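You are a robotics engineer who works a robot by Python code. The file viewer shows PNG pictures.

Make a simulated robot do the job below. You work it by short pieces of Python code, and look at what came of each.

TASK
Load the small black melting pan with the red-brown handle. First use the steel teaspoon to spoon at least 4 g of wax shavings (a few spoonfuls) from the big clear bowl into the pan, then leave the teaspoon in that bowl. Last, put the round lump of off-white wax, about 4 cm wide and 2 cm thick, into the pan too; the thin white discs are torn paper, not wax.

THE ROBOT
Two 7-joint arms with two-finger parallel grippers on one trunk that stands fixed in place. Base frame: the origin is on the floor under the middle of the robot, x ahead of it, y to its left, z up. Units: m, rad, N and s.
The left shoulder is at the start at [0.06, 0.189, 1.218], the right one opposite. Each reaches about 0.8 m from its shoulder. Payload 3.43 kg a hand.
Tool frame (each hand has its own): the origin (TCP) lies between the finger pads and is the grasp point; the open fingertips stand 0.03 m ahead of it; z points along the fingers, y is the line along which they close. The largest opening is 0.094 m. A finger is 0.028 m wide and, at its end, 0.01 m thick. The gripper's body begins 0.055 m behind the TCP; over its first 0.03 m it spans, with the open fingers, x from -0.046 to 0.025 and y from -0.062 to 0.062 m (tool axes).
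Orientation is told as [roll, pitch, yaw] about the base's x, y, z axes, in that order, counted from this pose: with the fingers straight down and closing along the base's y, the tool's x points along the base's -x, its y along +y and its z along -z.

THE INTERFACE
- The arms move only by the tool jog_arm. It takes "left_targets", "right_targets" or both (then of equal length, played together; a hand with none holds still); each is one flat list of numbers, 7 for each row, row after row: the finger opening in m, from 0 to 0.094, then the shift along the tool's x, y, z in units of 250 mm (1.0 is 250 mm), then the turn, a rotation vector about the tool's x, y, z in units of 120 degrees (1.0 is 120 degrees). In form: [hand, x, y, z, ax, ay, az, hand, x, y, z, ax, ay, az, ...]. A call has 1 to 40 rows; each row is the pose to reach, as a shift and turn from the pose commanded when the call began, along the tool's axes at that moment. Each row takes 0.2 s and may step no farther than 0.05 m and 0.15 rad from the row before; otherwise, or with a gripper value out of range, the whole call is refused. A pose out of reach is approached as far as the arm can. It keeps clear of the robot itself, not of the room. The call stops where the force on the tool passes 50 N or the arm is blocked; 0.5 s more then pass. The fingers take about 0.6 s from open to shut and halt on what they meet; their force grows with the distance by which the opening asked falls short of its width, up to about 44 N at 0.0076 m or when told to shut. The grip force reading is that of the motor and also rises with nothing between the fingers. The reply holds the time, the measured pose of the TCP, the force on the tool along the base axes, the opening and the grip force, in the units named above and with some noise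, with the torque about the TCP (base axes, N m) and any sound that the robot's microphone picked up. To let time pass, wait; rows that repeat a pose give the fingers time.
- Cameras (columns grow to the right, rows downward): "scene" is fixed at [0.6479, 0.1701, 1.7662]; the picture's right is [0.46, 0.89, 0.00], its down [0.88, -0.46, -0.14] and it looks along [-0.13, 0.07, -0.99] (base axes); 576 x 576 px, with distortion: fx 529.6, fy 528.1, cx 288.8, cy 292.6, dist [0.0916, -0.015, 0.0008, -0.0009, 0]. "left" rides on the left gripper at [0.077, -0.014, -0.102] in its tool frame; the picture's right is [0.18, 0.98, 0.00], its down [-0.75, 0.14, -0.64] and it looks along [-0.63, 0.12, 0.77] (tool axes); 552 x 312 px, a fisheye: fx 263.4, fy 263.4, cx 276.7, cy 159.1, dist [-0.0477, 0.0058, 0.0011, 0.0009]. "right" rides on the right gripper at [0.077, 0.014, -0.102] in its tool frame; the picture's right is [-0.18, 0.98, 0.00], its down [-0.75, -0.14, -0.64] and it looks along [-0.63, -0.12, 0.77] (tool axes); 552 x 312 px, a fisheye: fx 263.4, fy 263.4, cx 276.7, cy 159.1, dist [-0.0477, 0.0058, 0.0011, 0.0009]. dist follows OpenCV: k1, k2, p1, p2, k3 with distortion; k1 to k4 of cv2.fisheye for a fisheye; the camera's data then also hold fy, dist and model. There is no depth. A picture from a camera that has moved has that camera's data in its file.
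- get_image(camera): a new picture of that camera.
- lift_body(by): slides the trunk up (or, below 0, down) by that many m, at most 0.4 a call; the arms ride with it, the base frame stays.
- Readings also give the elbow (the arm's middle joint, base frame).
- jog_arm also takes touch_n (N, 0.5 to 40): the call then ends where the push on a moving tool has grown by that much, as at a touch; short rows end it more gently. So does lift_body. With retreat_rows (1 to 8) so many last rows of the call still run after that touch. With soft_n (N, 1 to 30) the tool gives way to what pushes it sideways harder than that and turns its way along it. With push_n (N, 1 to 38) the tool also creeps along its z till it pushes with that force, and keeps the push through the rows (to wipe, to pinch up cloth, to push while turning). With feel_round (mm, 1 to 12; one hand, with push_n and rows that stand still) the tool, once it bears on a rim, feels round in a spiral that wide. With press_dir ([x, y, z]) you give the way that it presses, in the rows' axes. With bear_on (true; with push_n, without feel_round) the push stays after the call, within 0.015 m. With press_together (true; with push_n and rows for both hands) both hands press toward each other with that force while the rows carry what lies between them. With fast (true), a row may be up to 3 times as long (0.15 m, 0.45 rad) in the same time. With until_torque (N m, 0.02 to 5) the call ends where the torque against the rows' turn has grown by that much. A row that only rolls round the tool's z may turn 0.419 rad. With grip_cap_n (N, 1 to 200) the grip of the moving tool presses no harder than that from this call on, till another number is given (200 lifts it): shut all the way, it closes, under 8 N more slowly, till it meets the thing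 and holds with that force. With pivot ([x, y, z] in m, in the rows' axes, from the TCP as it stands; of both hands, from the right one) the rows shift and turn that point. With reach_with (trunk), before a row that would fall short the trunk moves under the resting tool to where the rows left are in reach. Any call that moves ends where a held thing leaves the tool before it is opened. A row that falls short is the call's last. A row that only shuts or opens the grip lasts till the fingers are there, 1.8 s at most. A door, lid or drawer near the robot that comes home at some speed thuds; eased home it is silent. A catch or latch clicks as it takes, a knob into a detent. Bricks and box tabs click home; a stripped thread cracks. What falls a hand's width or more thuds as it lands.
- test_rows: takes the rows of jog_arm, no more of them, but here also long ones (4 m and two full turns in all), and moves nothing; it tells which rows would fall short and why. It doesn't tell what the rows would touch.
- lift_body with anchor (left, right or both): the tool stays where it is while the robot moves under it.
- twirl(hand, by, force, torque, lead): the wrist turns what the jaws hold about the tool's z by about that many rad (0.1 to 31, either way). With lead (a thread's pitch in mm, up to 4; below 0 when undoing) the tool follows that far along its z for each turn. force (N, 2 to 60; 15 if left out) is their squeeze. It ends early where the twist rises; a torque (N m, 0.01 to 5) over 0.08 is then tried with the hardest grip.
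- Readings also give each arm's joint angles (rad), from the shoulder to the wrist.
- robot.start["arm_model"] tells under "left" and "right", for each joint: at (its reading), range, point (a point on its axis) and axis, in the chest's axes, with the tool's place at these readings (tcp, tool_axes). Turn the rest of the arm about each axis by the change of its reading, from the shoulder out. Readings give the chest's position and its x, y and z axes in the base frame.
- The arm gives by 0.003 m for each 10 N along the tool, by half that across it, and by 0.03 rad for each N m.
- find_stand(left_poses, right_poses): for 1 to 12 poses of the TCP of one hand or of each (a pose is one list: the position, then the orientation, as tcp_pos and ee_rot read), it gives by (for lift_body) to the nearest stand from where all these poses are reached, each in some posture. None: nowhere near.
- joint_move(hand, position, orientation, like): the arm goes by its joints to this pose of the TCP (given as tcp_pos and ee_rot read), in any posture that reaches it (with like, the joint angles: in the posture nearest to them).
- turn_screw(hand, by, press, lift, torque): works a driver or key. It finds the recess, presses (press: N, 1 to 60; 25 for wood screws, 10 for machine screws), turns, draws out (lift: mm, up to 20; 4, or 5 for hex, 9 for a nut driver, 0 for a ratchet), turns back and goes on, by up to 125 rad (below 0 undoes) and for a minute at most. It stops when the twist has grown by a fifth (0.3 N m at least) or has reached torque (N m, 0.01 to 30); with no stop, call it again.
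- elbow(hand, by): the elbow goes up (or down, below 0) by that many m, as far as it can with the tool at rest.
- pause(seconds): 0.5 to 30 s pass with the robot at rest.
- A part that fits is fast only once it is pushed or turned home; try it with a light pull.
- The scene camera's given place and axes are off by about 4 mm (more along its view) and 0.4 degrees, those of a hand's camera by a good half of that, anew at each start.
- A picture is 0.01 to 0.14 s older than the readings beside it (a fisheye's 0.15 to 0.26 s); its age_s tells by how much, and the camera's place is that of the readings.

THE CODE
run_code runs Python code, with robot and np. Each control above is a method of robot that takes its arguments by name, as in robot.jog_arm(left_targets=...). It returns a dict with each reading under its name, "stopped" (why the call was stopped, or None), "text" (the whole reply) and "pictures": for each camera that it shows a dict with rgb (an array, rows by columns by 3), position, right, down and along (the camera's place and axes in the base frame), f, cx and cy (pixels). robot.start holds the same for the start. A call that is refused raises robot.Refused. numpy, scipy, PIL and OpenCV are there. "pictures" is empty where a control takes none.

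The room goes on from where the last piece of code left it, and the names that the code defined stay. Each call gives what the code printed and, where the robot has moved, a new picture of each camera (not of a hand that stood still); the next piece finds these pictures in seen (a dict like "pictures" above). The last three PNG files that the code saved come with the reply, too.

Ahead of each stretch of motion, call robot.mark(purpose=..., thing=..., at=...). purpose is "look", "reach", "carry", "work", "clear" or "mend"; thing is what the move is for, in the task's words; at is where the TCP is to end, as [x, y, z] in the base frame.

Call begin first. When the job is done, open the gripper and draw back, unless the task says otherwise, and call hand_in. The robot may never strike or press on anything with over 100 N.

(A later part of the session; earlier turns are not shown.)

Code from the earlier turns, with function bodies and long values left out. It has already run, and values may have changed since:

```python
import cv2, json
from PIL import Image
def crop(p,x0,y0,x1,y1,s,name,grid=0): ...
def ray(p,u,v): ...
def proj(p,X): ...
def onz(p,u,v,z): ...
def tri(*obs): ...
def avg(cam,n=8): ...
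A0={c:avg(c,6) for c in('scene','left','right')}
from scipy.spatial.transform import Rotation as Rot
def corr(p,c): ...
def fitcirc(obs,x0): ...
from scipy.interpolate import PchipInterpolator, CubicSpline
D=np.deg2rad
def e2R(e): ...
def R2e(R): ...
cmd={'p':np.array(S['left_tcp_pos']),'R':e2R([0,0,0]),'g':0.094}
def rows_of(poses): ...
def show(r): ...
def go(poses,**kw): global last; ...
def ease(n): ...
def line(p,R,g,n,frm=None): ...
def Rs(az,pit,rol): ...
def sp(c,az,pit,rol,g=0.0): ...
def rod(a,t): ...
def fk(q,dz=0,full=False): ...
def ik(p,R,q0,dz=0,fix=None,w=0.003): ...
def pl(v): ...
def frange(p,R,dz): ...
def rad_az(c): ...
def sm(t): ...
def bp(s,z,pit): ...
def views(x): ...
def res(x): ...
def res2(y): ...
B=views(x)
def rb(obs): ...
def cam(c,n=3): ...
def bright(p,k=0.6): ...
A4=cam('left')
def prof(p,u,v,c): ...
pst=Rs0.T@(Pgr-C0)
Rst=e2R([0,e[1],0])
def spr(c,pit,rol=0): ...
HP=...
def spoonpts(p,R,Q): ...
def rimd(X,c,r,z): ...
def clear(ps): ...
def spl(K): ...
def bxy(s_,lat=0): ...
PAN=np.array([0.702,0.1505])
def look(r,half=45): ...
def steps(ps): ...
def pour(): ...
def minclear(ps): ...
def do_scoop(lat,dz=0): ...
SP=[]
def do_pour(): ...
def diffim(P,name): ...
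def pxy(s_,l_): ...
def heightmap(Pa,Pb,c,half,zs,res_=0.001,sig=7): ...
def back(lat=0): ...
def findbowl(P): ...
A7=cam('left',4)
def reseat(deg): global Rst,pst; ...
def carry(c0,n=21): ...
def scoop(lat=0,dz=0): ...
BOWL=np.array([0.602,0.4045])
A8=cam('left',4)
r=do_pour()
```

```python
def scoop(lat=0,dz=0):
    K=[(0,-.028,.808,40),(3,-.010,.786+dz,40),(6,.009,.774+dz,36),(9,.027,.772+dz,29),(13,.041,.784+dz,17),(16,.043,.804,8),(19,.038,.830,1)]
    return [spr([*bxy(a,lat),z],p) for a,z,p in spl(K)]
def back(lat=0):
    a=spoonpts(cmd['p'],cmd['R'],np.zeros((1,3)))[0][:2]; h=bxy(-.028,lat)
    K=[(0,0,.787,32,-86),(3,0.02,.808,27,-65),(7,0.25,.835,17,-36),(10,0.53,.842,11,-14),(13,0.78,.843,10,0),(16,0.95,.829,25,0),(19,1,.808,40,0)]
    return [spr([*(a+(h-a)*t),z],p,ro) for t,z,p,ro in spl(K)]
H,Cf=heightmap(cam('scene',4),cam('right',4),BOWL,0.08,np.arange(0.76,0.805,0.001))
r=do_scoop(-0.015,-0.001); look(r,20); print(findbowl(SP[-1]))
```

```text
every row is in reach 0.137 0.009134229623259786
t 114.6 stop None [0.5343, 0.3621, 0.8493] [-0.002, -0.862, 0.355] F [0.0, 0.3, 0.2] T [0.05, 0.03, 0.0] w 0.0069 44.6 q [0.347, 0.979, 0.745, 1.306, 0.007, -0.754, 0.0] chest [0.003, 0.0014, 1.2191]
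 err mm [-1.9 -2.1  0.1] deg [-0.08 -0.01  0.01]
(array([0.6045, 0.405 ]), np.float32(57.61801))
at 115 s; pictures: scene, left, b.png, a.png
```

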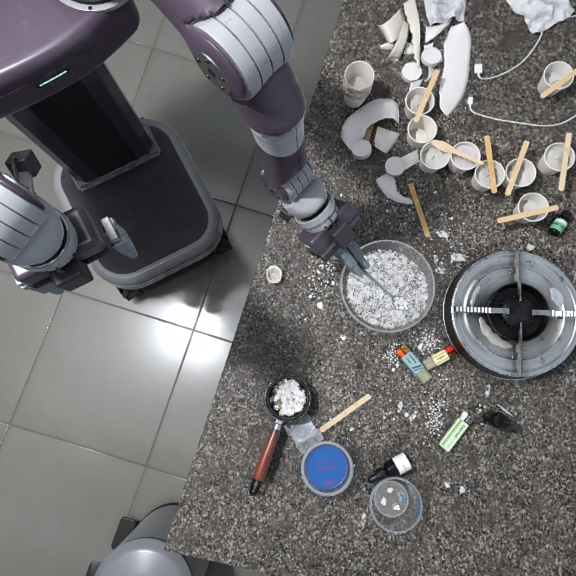

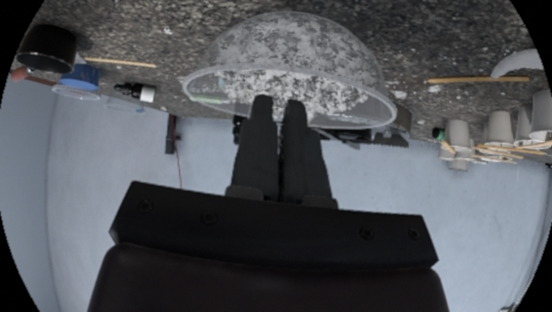

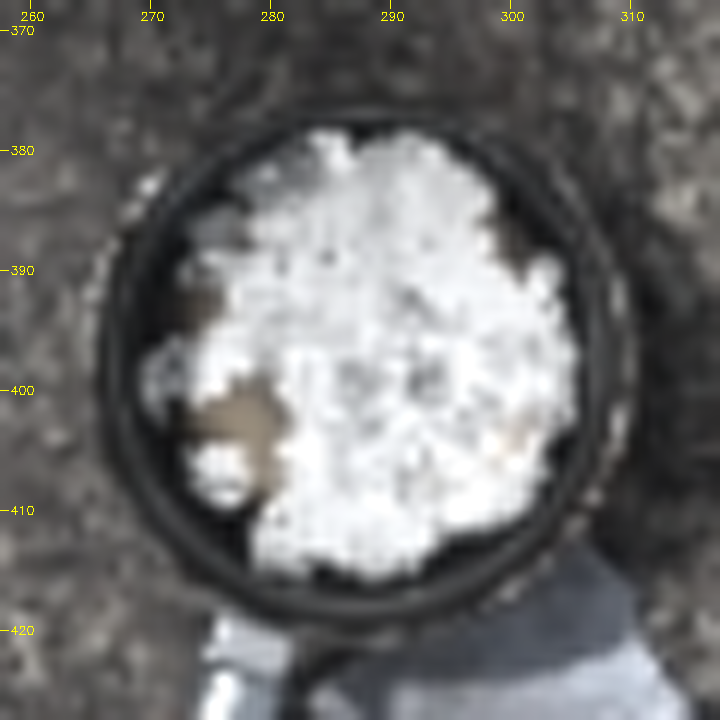

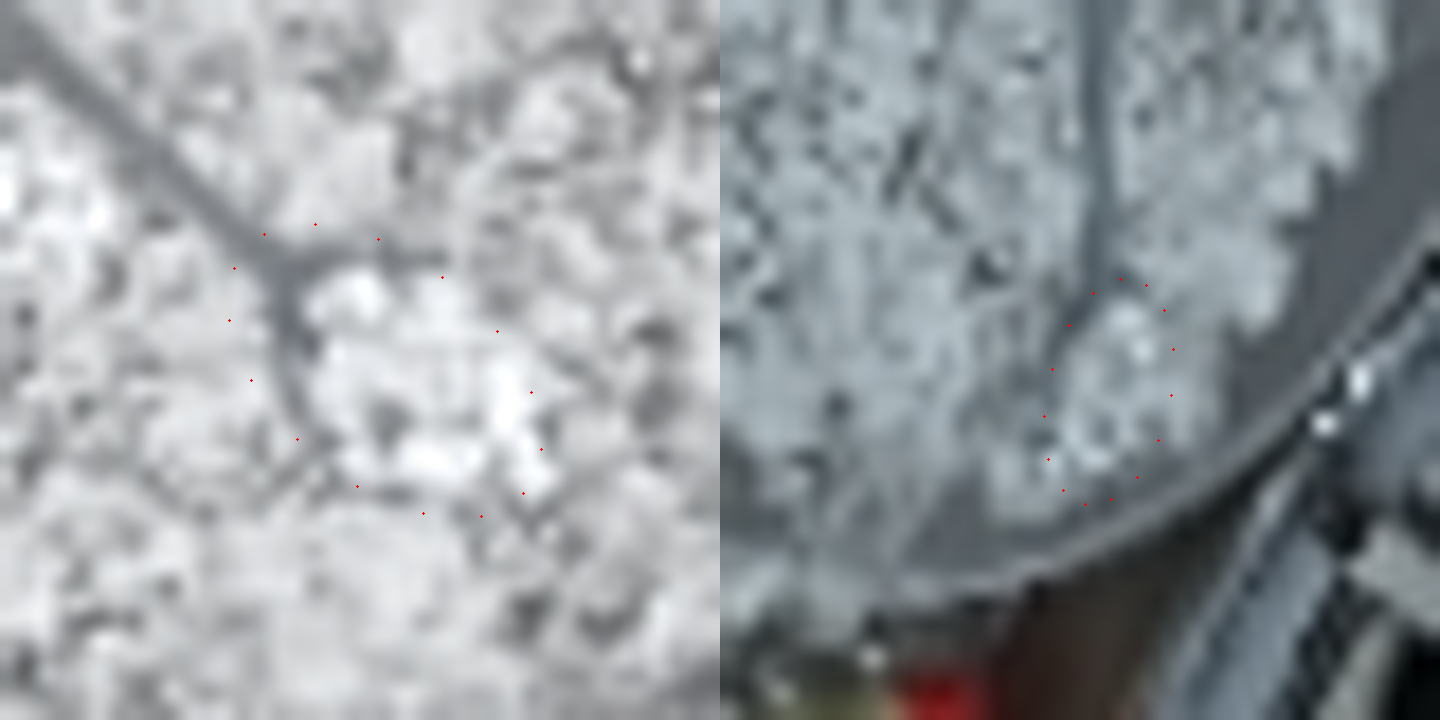

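```python
BOWL=np.array([0.6045,0.4055]); azb=rad_az(BOWL)
Rp=cam('right',6)
LO=-0.009
r=do_pour(); diffim(cam('scene',4),'d.png'); look(r,30)
Image.fromarray(np.hstack([crop(a,335,125,380,175,14,'e.png',10) for a in(A0['right'],Rp)])).save('e.png')
```

```text
every row is in reach 0.01793152552599681
t 122.1 stop None [0.6001, 0.156, 0.8506] [-1.089, 0.299, 0.875] F [0.7, -1.3, 0.1] T [-0.01, 0.0, -0.02] w 0.0069 44.4 q [0.244, 1.45, 0.209, 1.166, -1.26, -0.988, 2.238] chest [0.0034, 0.0013, 1.2191]
 err mm [-1.  -1.6  2.1] deg [-0.23 -0.05  0.1 ]
at 122 s; pictures: scene, left, d.png, a.png, e.png
```

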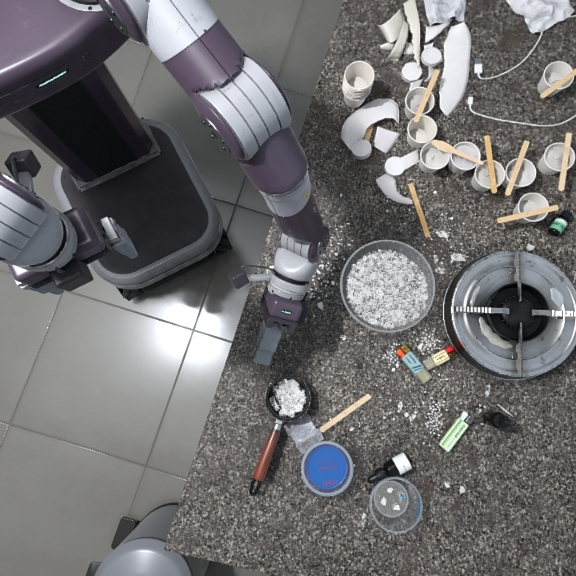

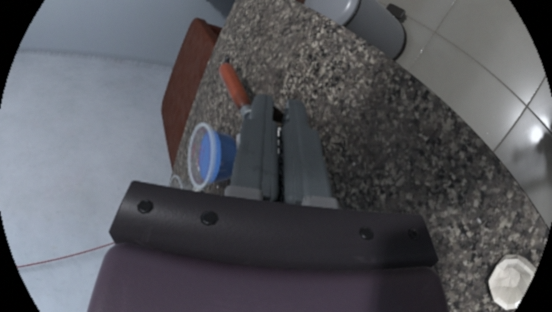

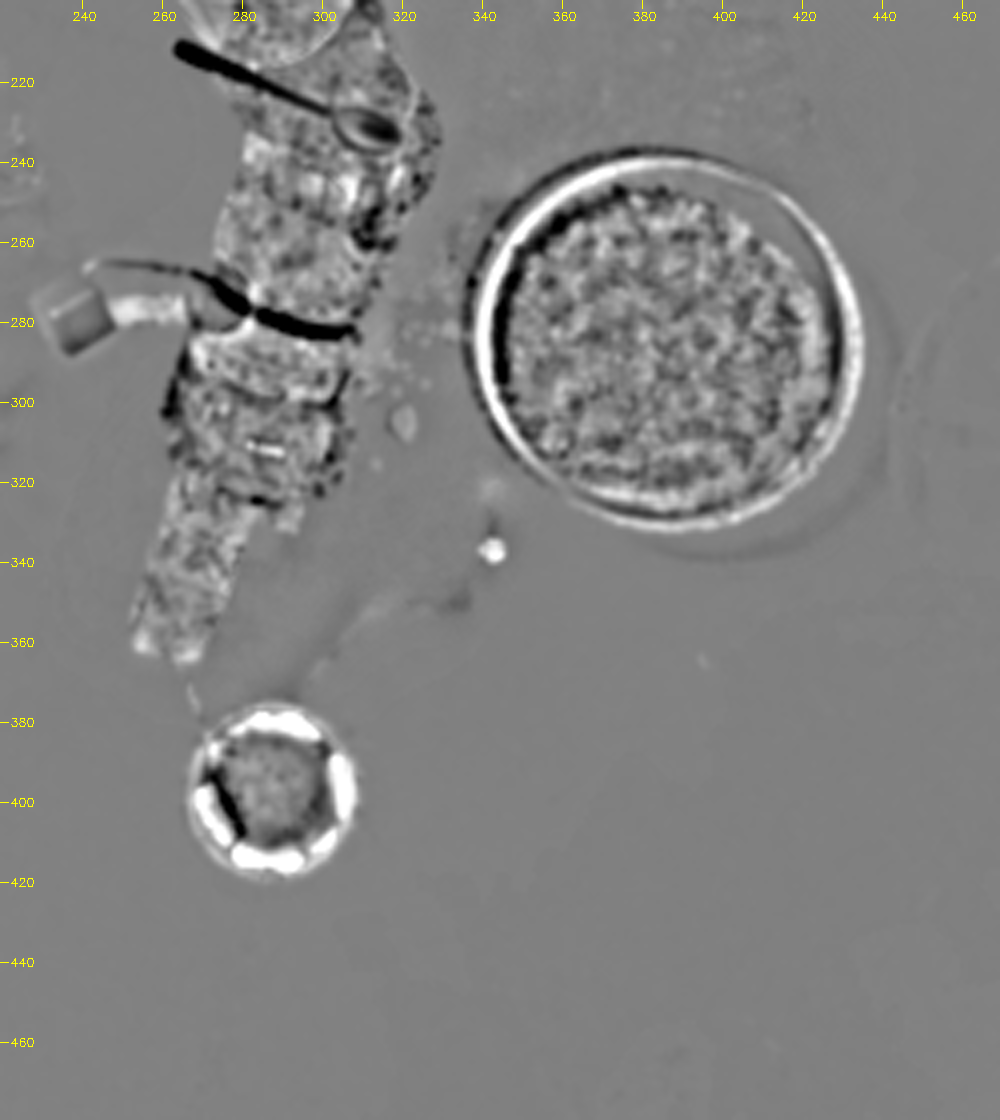

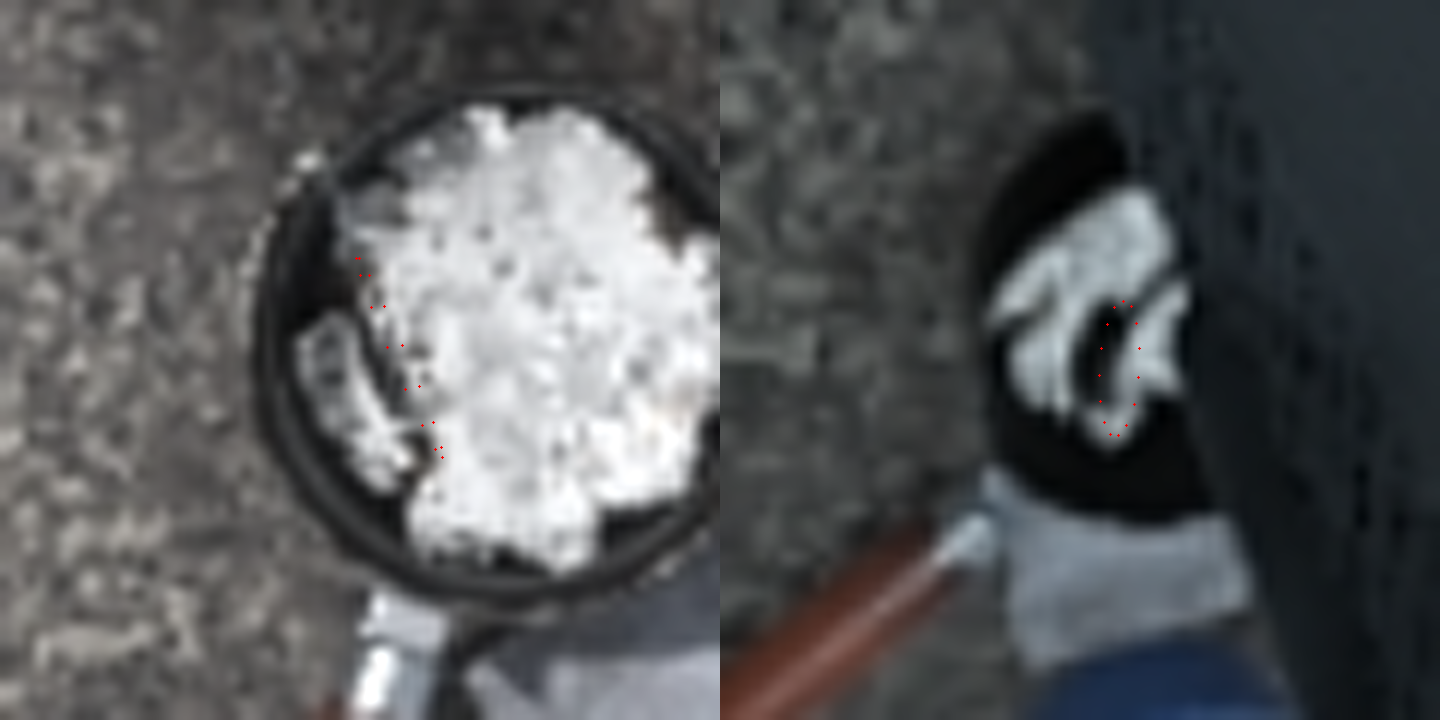

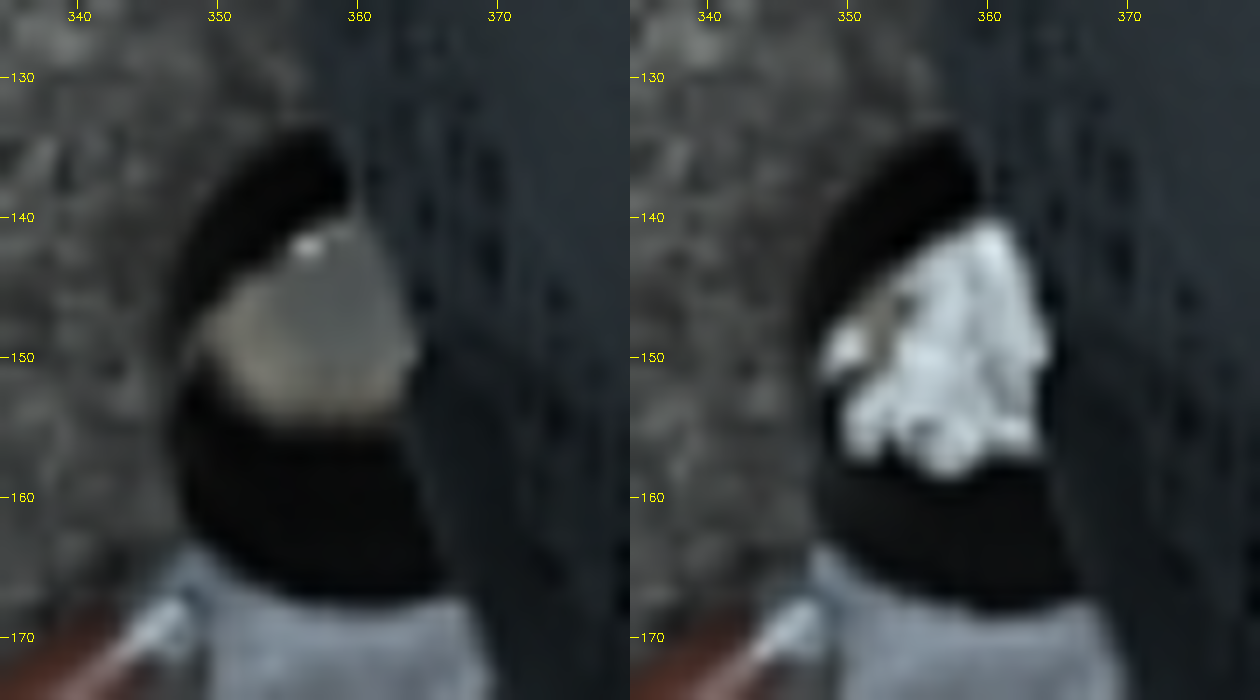

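```python
reseat(2.0)
ps=back(0.008); tx=robot.test_rows(left_targets=rows_of(ps))['text']; print(tx,steps(ps)[1].max(),minclear(ps))
assert tx.startswith('every row') and steps(ps)[1].max()<0.15
robot.mark(purpose='carry',thing='steel teaspoon back to the big clear bowl',at=[float(v) for v in ps[-1][1]])
r=go(ps); look(r,30)
A9=cam('left',4); S9=cam('scene',4); R9=cam('right',4)
u,v=proj(A9,[*PAN,0.77])[0].astype(int)
im=crop(bright(A9,0.8),u-35,v-35,u+35,v+35,10,'b.png',10)
a=np.linspace(0,6.28,60)
def ring(P,im,x0,y0,s_,rr,z,col):
    for p_,q_ in proj(P,np.stack([PAN[0]+rr*np.cos(a),PAN[1]+rr*np.sin(a),0*a+z],1)): cv2.circle(im,(int((p_-x0+.5)*s_),int((q_-y0+.5)*s_)),1,col,-1)
ring(A9,im,u-35,v-35,10,.04,.783,(255,0,0)); ring(A9,im,u-35,v-35,10,.03,.752,(0,255,0)); ring(A9,im,u-35,v-35,10,.034,.762,(0,128,255))
im2=crop(S9,253,363,323,433,10,'c.png',10); im3=crop(R9,330,120,400,190,10,'c.png',10)
Image.fromarray(np.hstack([im,im2])).save('b.png')
```

```text
every row is in reach 0.139 0.058011974101738674
t 126.6 stop None [0.5023, 0.3721, 0.8952] [-0.003, -0.22, 0.391] F [-0.7, -0.6, -1.1] T [0.0, -0.02, 0.01] w 0.0069 43.6 q [0.391, 0.892, 0.419, 1.393, 0.007, 0.216, -0.009] chest [0.0028, 0.0009, 1.2203]
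 err mm [-1.8 -0.5  0.9] deg [-0.08 -0.25 -0.14]
at 127 s; pictures: scene, left, a.png, c.png, b.png
```

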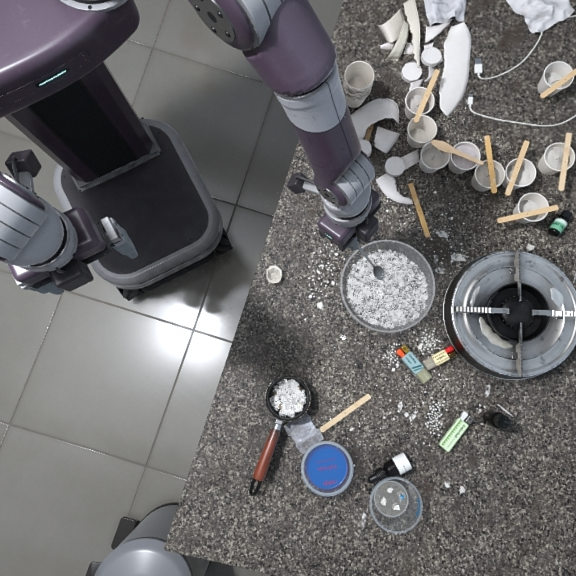

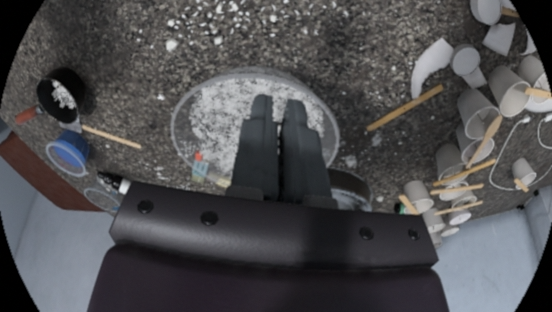

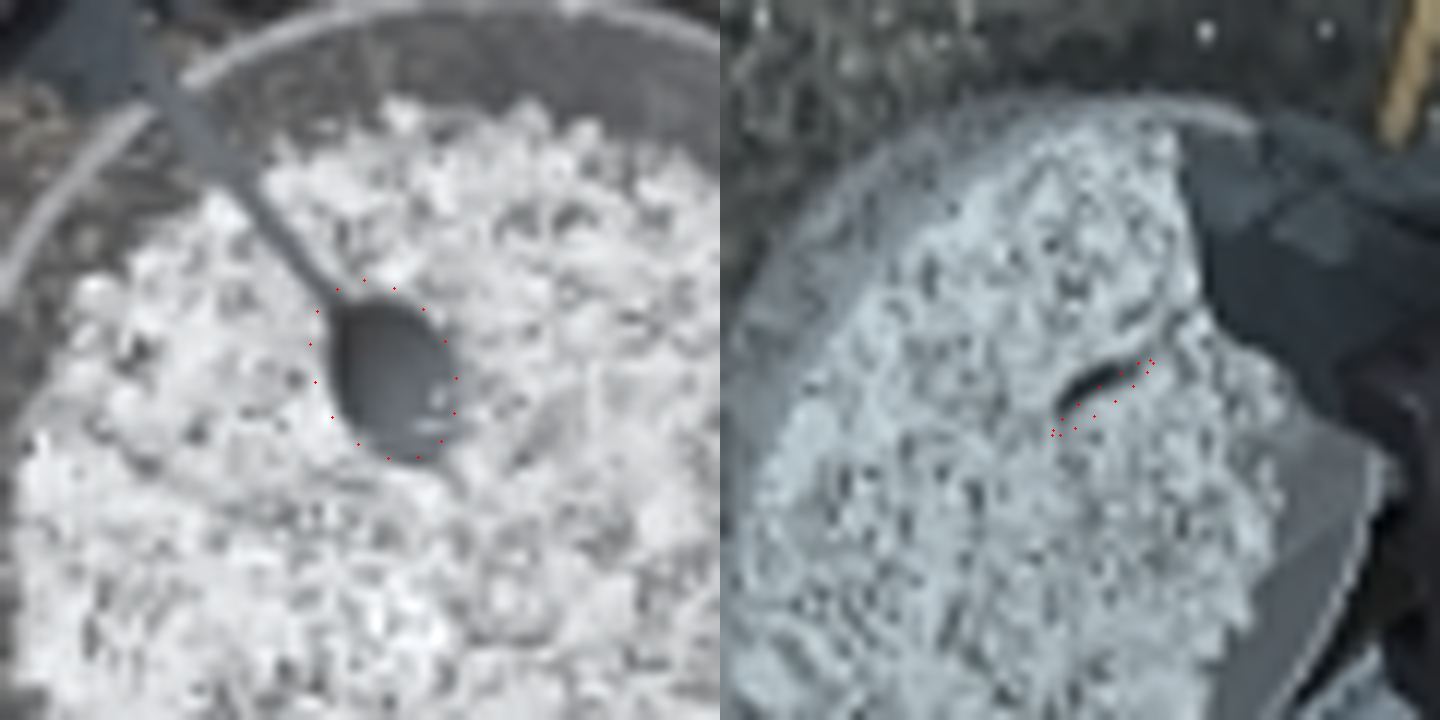

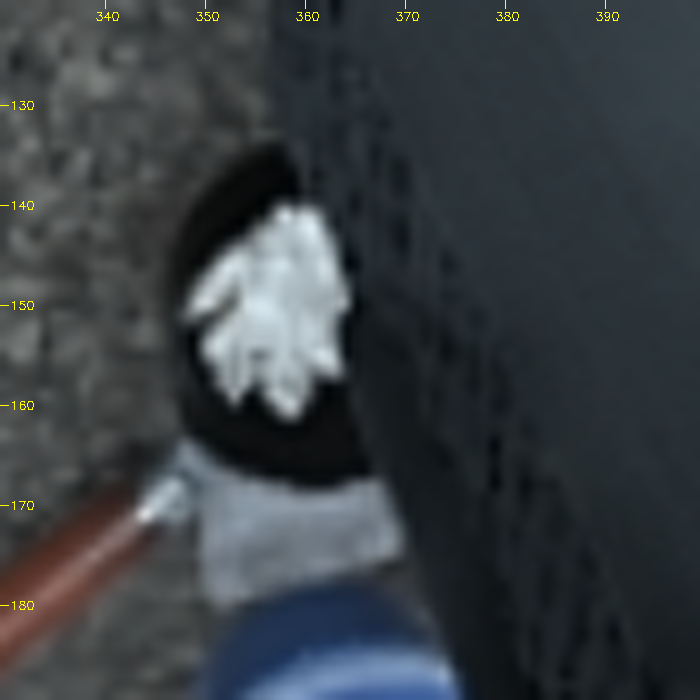

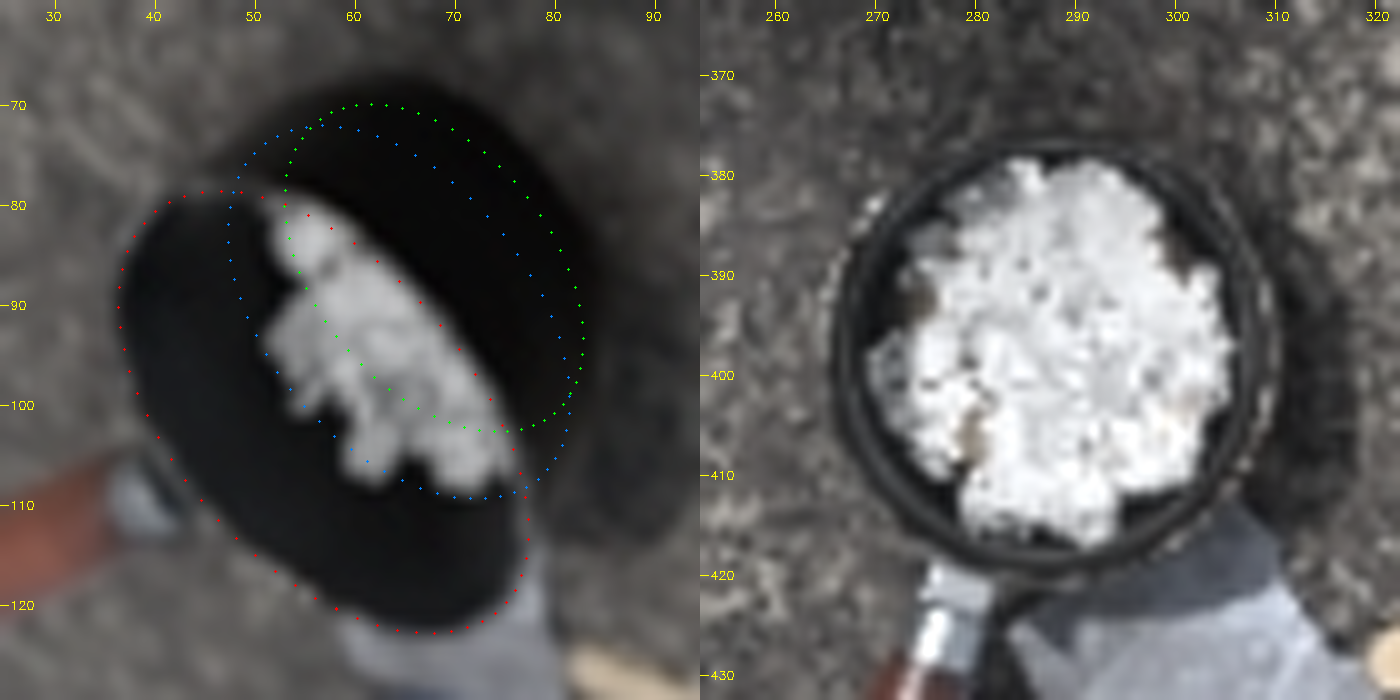

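```python
ps=scoop(0.008,0.0); print(minclear(ps))
robot.mark(purpose='work',thing='scoop wax shavings from the big clear bowl',at=[float(v) for v in ps[-1][1]])
r=go(ps,touch_n=5); look(r,20); SP.append(cam('scene',4)); print(findbowl(SP[-1]))
A10=cam('left',4)
Image.fromarray(np.hstack([crop(bright(a),255,85,305,150,10,'b.png',10) for a in(A8,A9,A10)])).save('b.png')
```

```text
0.010996271013309869
t 131.8 stop None [0.5294, 0.3827, 0.8472] [-0.004, -0.901, 0.395] F [-0.6, -0.4, -0.8] T [-0.01, 0.02, 0.0] w 0.0069 44.1 q [0.391, 1.035, 0.681, 1.342, -0.002, -0.817, 0.003] chest [0.0024, 0.0006, 1.2203]
 err mm [-1.5 -1.  -1.2] deg [-0.05 -0.26 -0.05]
(array([0.606, 0.406]), np.float32(57.45173))
at 132 s; pictures: scene, left, a.png, b.png
```

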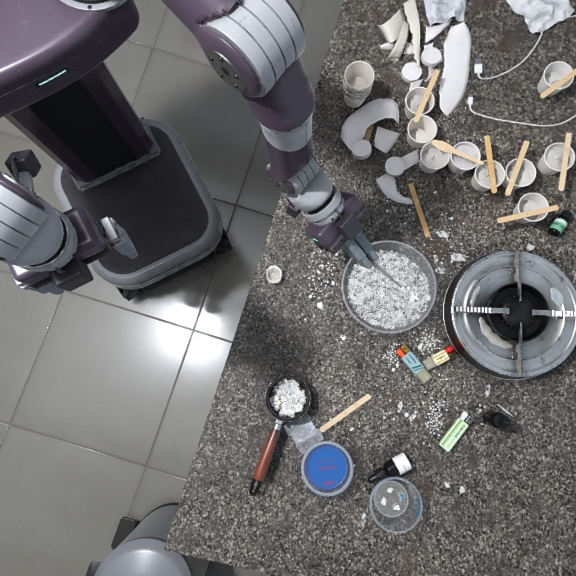

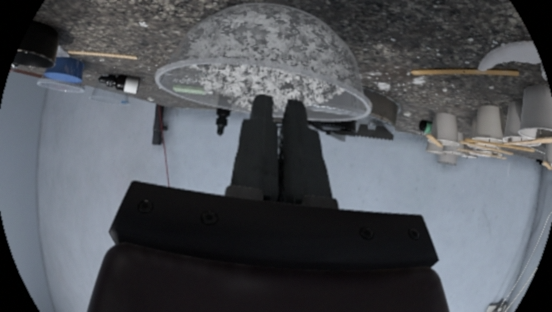

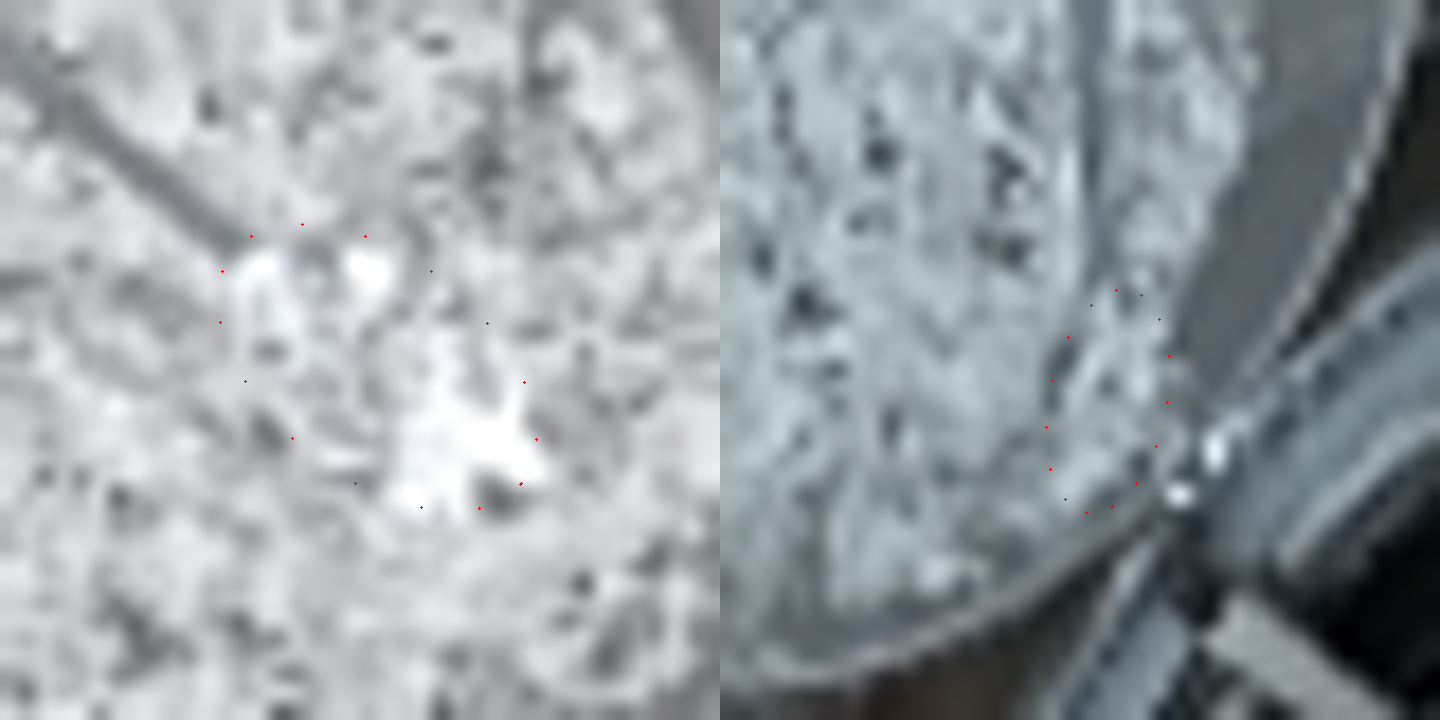

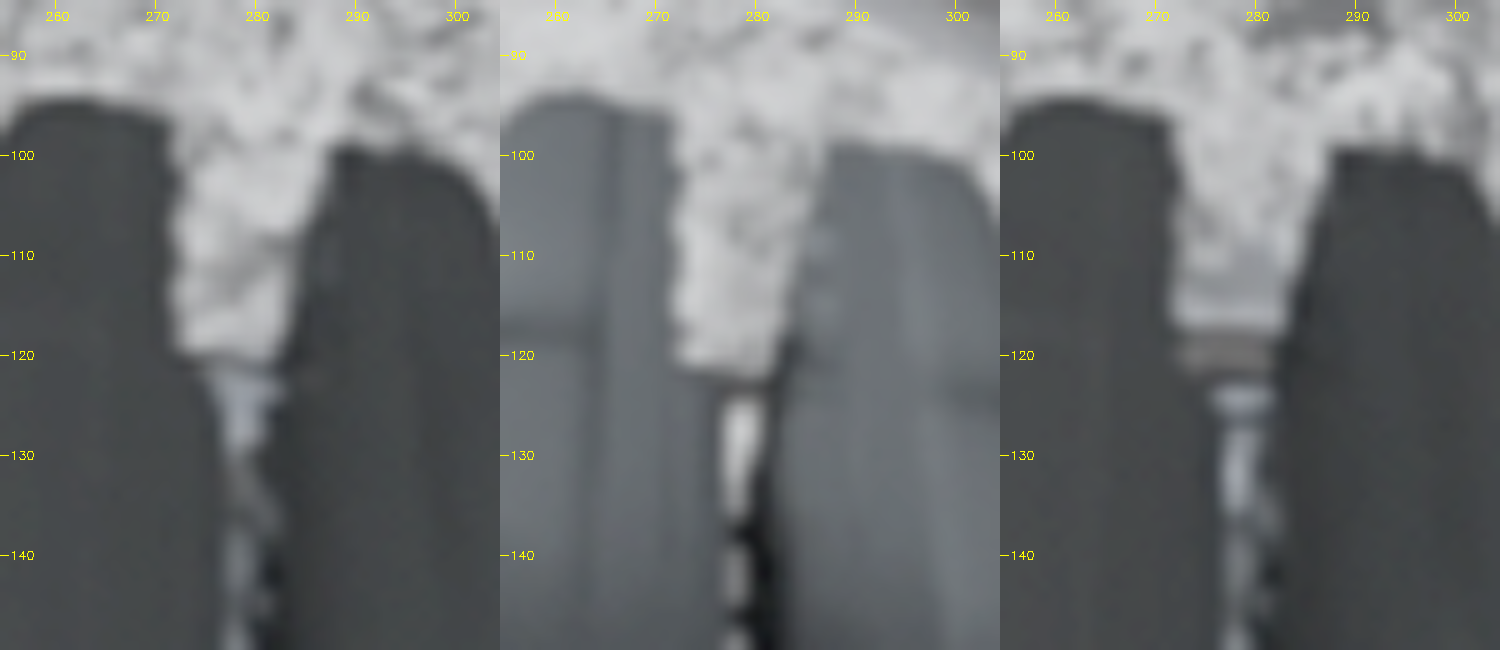

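```python
BOWL=np.array([0.606,0.4065]); azb=rad_az(BOWL)
LO=-0.006
_c2=carry
def carry(c0,n=24): return _c2(c0,n)
r=do_pour(); diffim(cam('scene',4),'d.png'); look(r,30)
H,Cf=heightmap(cam('scene',4),cam('right',4),BOWL,0.08,np.arange(0.755,0.805,0.001))
for s_ in np.arange(-0.05,0.061,0.01):
    row=[]
    for la in np.arange(-0.04,0.041,0.01):
        i,j=((bxy(s_,la)-BOWL+0.08)/0.001).astype(int); row.append('%d(%.1f)'%(round(H[i,j]*1e3),Cf[i,j]))
    print('%.2f'%s_,' '.join(row))
AL=cam('left',4); crop(AL,470,240,552,312,10,'e.png',10)
```

```text
every row is in reach 0.01846473803621386
t 139.8 stop None [0.6, 0.1569, 0.8502] [-1.078, 0.28, 0.907] F [0.7, -0.7, -0.4] T [0.03, 0.01, -0.05] w 0.0069 44.7 q [0.239, 1.44, 0.215, 1.194, -1.206, -0.972, 2.192] chest [0.0028, 0.0004, 1.2203]
 err mm [-0.7 -3.   1.4] deg [-0.05 -0.07  0.06]
-0.05 790(0.5) 788(0.4) 776(0.2) 773(0.3) 774(0.1) 777(0.2) 805(0.3) 800(0.3) 795(0.3)
-0.04 755(0.2) 760(0.2) 760(0.2) 790(0.2) 790(0.3) 789(0.2) 805(0.2) 805(0.2) 792(0.3)
-0.03 757(0.2) 759(0.2) 761(0.2) 760(0.2) 755(0.2) 755(0.1) 791(0.1) 791(0.4) 792(0.4)
-0.02 755(0.2) 755(0.3) 755(0.2) 755(0.1) 755(0.1) 805(-0.1) 805(0.0) 804(0.2) 773(0.2)
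-0.01 756(0.0) 755(0.2) 755(0.2) 805(0.1) 805(0.1) 805(0.0) 805(0.1) 803(0.2) 772(0.4)
0.00 798(0.1) 800(0.1) 801(0.2) 772(0.1) 805(0.0) 774(0.1) 782(0.2) 783(0.2) 755(0.2)
0.01 796(0.2) 798(0.1) 798(0.0) 790(0.0) 790(0.1) 786(0.2) 778(0.3) 781(0.1) 767(0.1)
0.02 796(0.2) 797(0.1) 781(0.1) 779(0.2) 789(0.1) 785(0.2) 771(0.4) 768(0.3) 766(0.3)
0.03 796(0.2) 782(0.2) 788(0.4) 788(0.3) 789(0.2) 781(0.3) 781(0.5) 767(0.4) 766(0.3)
0.04 786(0.3) 784(0.3) 787(0.5) 786(0.3) 788(0.2) 781(0.3) 781(0.5) 783(0.3) 793(0.3)
0.05 787(0.6) 786(0.5) 786(0.5) 772(0.3) 772(0.2) 782(0.4) 781(0.4) 793(0.5) 793(0.5)
0.06 788(0.5) 796(0.4) 797(0.5) 797(0.4) 798(0.4) 797(0.4) 795(0.6) 795(0.6) 794(0.5)
at 140 s; pictures: scene, left, d.png, a.png, e.png
```

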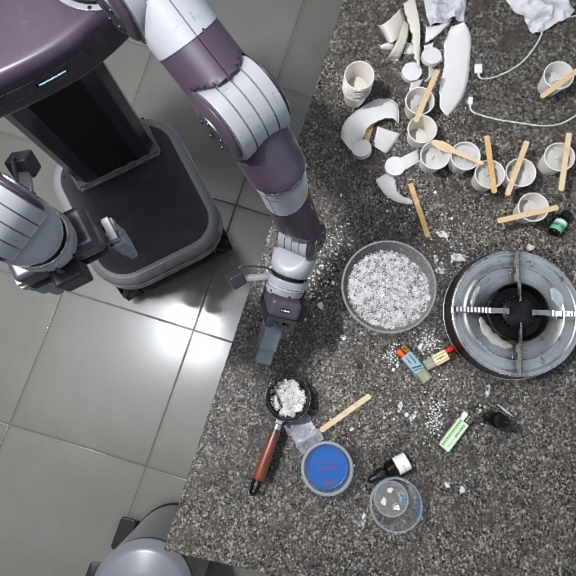

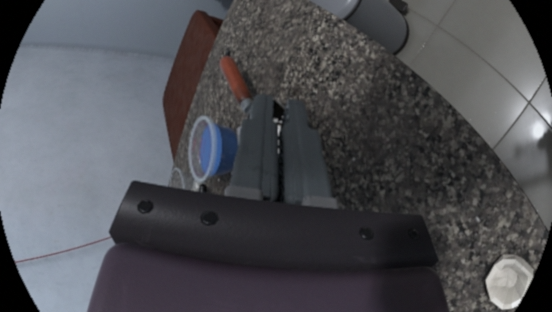

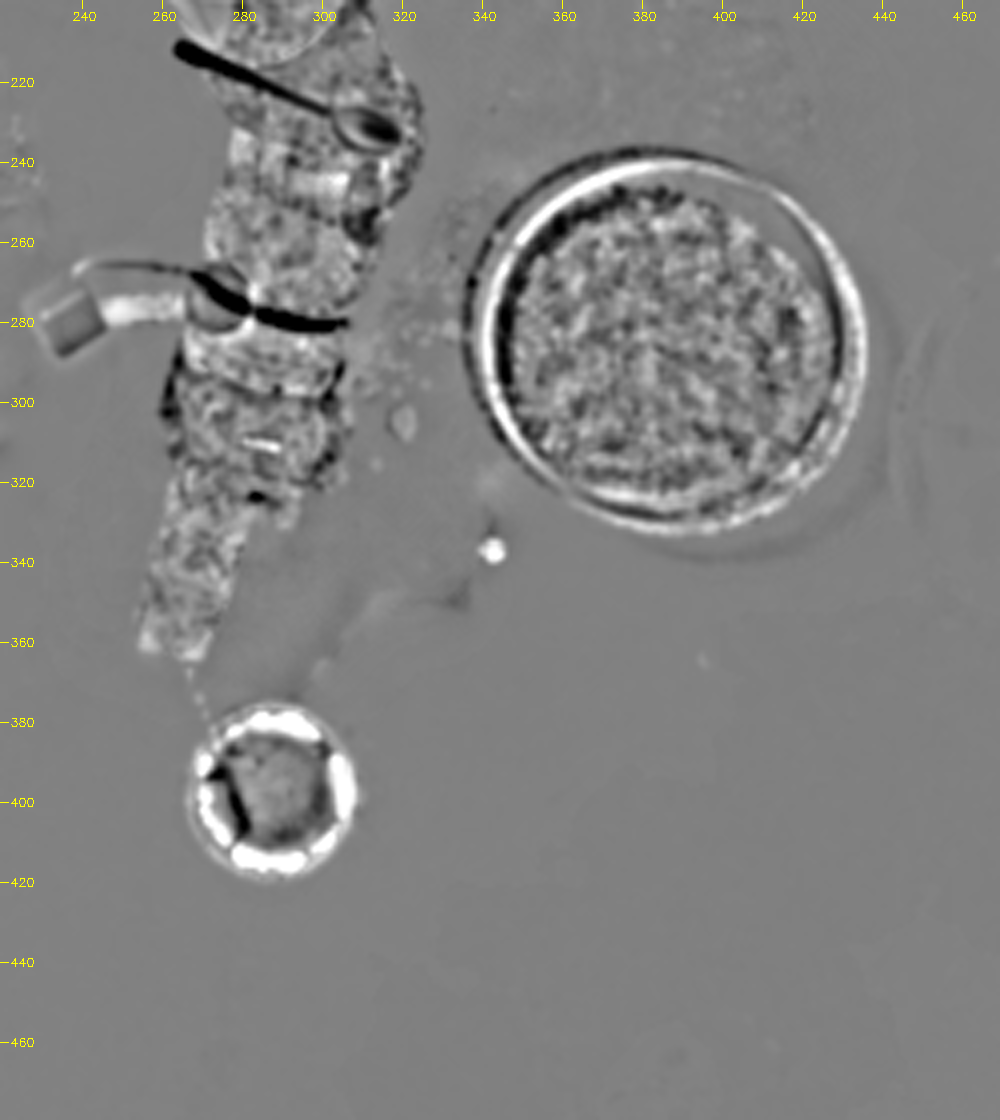

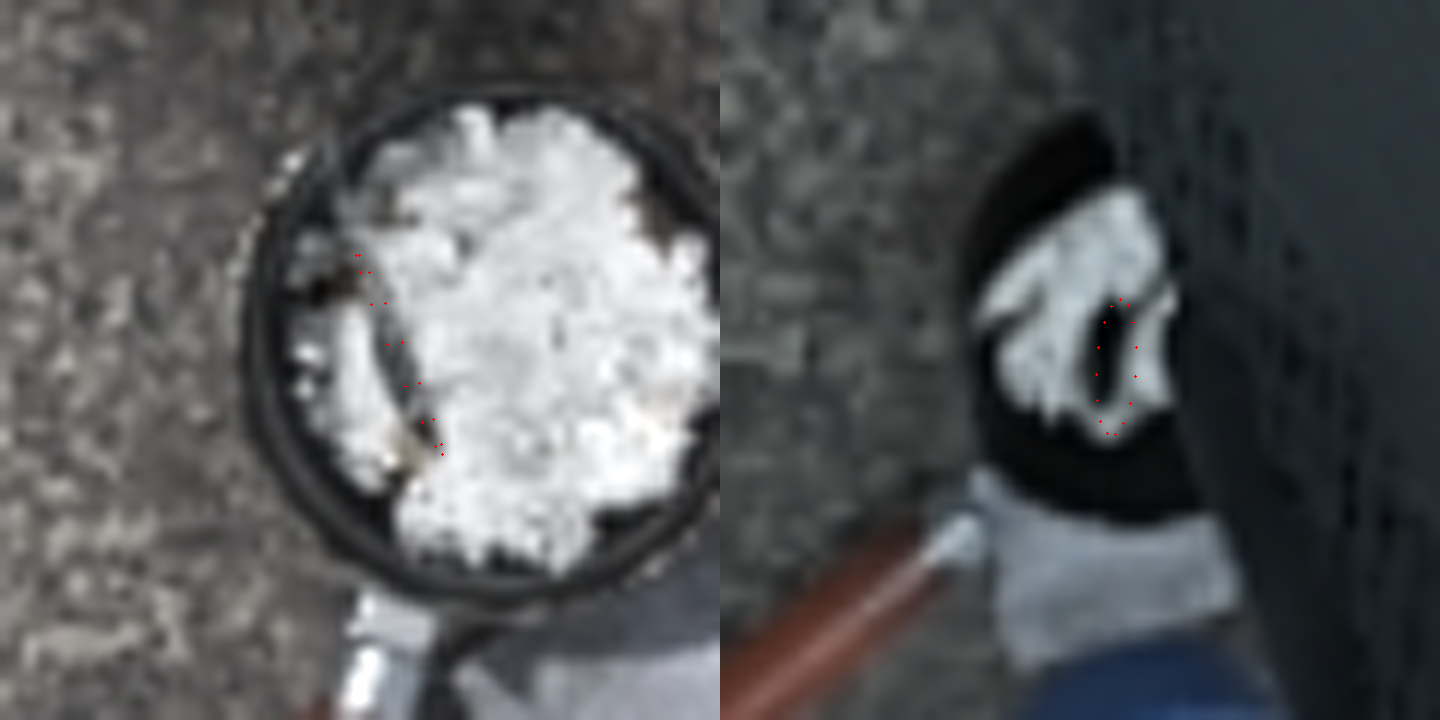

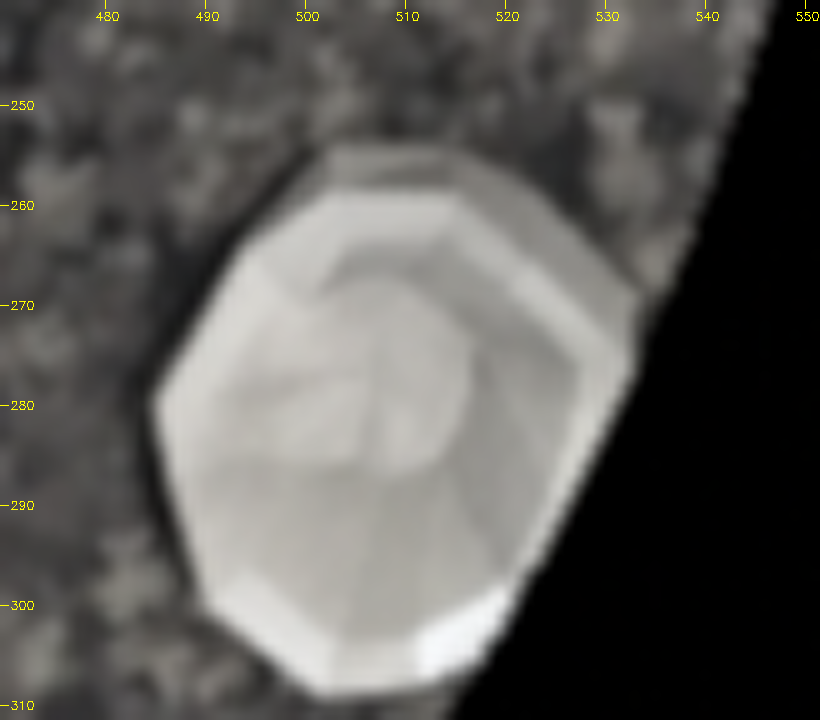

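```python
a_=spoonpts(cmd['p'],cmd['R'],np.zeros((1,3)))[0][:2]; h=bxy(0.020,0); e_=bxy(0.041,0)
def at(t): return a_+(h-a_)*t
K=[(0,*at(0),.787,32,-86),(3,*at(.02),.808,27,-65),(7,*at(.25),.835,17,-36),(10,*at(.53),.842,12,-14),(13,*at(.80),.840,12,0),(17,*h,.812,19,0),(20,*bxy(.031,0),.790,18,0),(23,*e_,.781,16,0)]
ps=[spr([x_,y_,z],p,ro) for x_,y_,z,p,ro in spl(K)]
clear(ps[10:])
g,p,R=ps[-1]; HPo=HP+np.sign(HP)*[0,0.006,0]; print('open clearance',rimd(p+HPo@R.T,BOWL,.084,.809))
tx=robot.test_rows(left_targets=rows_of(ps))['text']; print(tx,steps(ps)[1].max(),minclear(ps))
assert tx.startswith('every row') and steps(ps)[1].max()<0.15 and minclear(ps)>0.005
robot.mark(purpose='carry',thing='steel teaspoon into the big clear bowl',at=[float(v) for v in p])
r=go(ps); look(r,60)
out=np.array([onz(AL,u_,v_,z_) for u_,v_,z_ in[(502,254,.757),(514,253.7,.757),(523,259,.757),(533,269,.757),(533,277,.763),(520,301,.765),(517,306,.765),(510,308.7,.765),(501.5,309.3,.765),(490,300,.765),(484.7,280,.764),(494,264,.764)]])
out2=np.array([onz(B['scene'],u_,v_,.762) for u_,v_ in[(265.7,269.5),(270.5,265),(275,265),(280,268.3),(281.7,272),(281.3,278),(277.5,282.5),(271,282.8),(267.3,280.3),(265.5,275)]])
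for o in(out,out2):
    print('mid',(o.max(0)+o.min(0))/2)
    print([(k,round(np.ptp(o[:,:2]@[np.cos(D(k)),np.sin(D(k))])*1e3,1)) for k in range(0,180,15)])
S10=cam('scene',4); R10=cam('right',4)
Image.fromarray(np.hstack([crop(S10,253,363,323,433,10,'c.png',10),crop(R10,330,120,400,190,10,'c.png',10)])).save('c.png')
```

```text
[0.651 0.311 0.842] bowl rim hand/handle/cup [52, 41, 33] pan [166, 145, 132] low 0.848 0.836 r 0.117
[0.645 0.337 0.841] bowl rim hand/handle/cup [43, 36, 27] pan [183, 169, 156] low 0.848 0.836 r 0.091
[0.639 0.359 0.84 ] bowl rim hand/handle/cup [40, 45, 32] pan [198, 189, 177] low 0.848 0.835 r 0.07
[0.634 0.377 0.836] bowl rim hand/handle/cup [37, 46, 39] pan [211, 206, 194] low 0.846 0.831 r 0.054
[0.629 0.394 0.829] bowl rim hand/handle/cup [34, 45, 45] pan [222, 220, 209] low 0.843 0.824 r 0.041
[0.626 0.407 0.82 ] bowl rim hand/handle/cup [29, 41, 48] pan [231, 232, 221] low 0.838 0.815 r 0.037
[0.625 0.414 0.812] bowl rim hand/handle/cup [24, 36, 47] pan [234, 237, 226] low 0.832 0.806 r 0.037
[0.627 0.416 0.804] bowl rim hand/handle/cup [16, 29, 46] pan [232, 237, 227] low 0.824 0.798 r 0.04
[0.631 0.417 0.796] bowl rim hand/handle/cup [12, 24, 44] pan [227, 236, 226] low 0.815 0.79 r 0.044
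[0.635 0.418 0.79 ] bowl rim hand/handle/cup [12, 22, 43] pan [222, 235, 226] low 0.808 0.784 r 0.048
[0.638 0.419 0.786] bowl rim hand/handle/cup [12, 24, 43] pan [218, 235, 226] low 0.803 0.781 r 0.052
[0.641 0.421 0.783] bowl rim hand/handle/cup [11, 26, 43] pan [216, 235, 227] low 0.799 0.777 r 0.055
[0.644 0.422 0.781] bowl rim hand/handle/cup [9, 29, 42] pan [213, 235, 227] low 0.796 0.776 r 0.058
open clearance 0.008156285765843457
every row is in reach 0.136 0.009451500690356218
t 145.1 stop None [0.5449, 0.3801, 0.8291] [-0.001, -0.632, 0.378] F [-0.7, -0.8, 1.4] T [-0.01, -0.06, 0.0] w 0.0069 44.0 q [0.375, 1.061, 0.611, 1.201, 0.007, -0.363, -0.003] chest [0.0024, 0.0007, 1.2203]
 err mm [-0.9 -2.4  0.7] deg [-0.11  0.16 -0.13]
mid [0.48462705 0.2281359  0.761     ]
[(0, np.float64(33.6)), (15, np.float64(34.1)), (30, np.float64(32.8)), (45, np.float64(32.2)), (60, np.float64(30.4)), (75, np.float64(32.0)), (90, np.float64(33.8)), (105, np.float64(34.7)), (120, np.float64(35.7)), (135, np.float64(35.5)), (150, np.float64(34.1)), (165, np.float64(31.3))]
mid [0.48277672 0.23313013 0.762     ]
[(0, np.float64(36.6)), (15, np.float64(34.4)), (30, np.float64(34.2)), (45, np.float64(33.6)), (60, np.float64(30.9)), (75, np.float64(31.6)), (90, np.float64(32.4)), (105, np.float64(33.8)), (120, np.float64(33.4)), (135, np.float64(35.5)), (150, np.float64(35.1)), (165, np.float64(36.3))]
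at 147 s; pictures: scene, left, a.png, c.png
```

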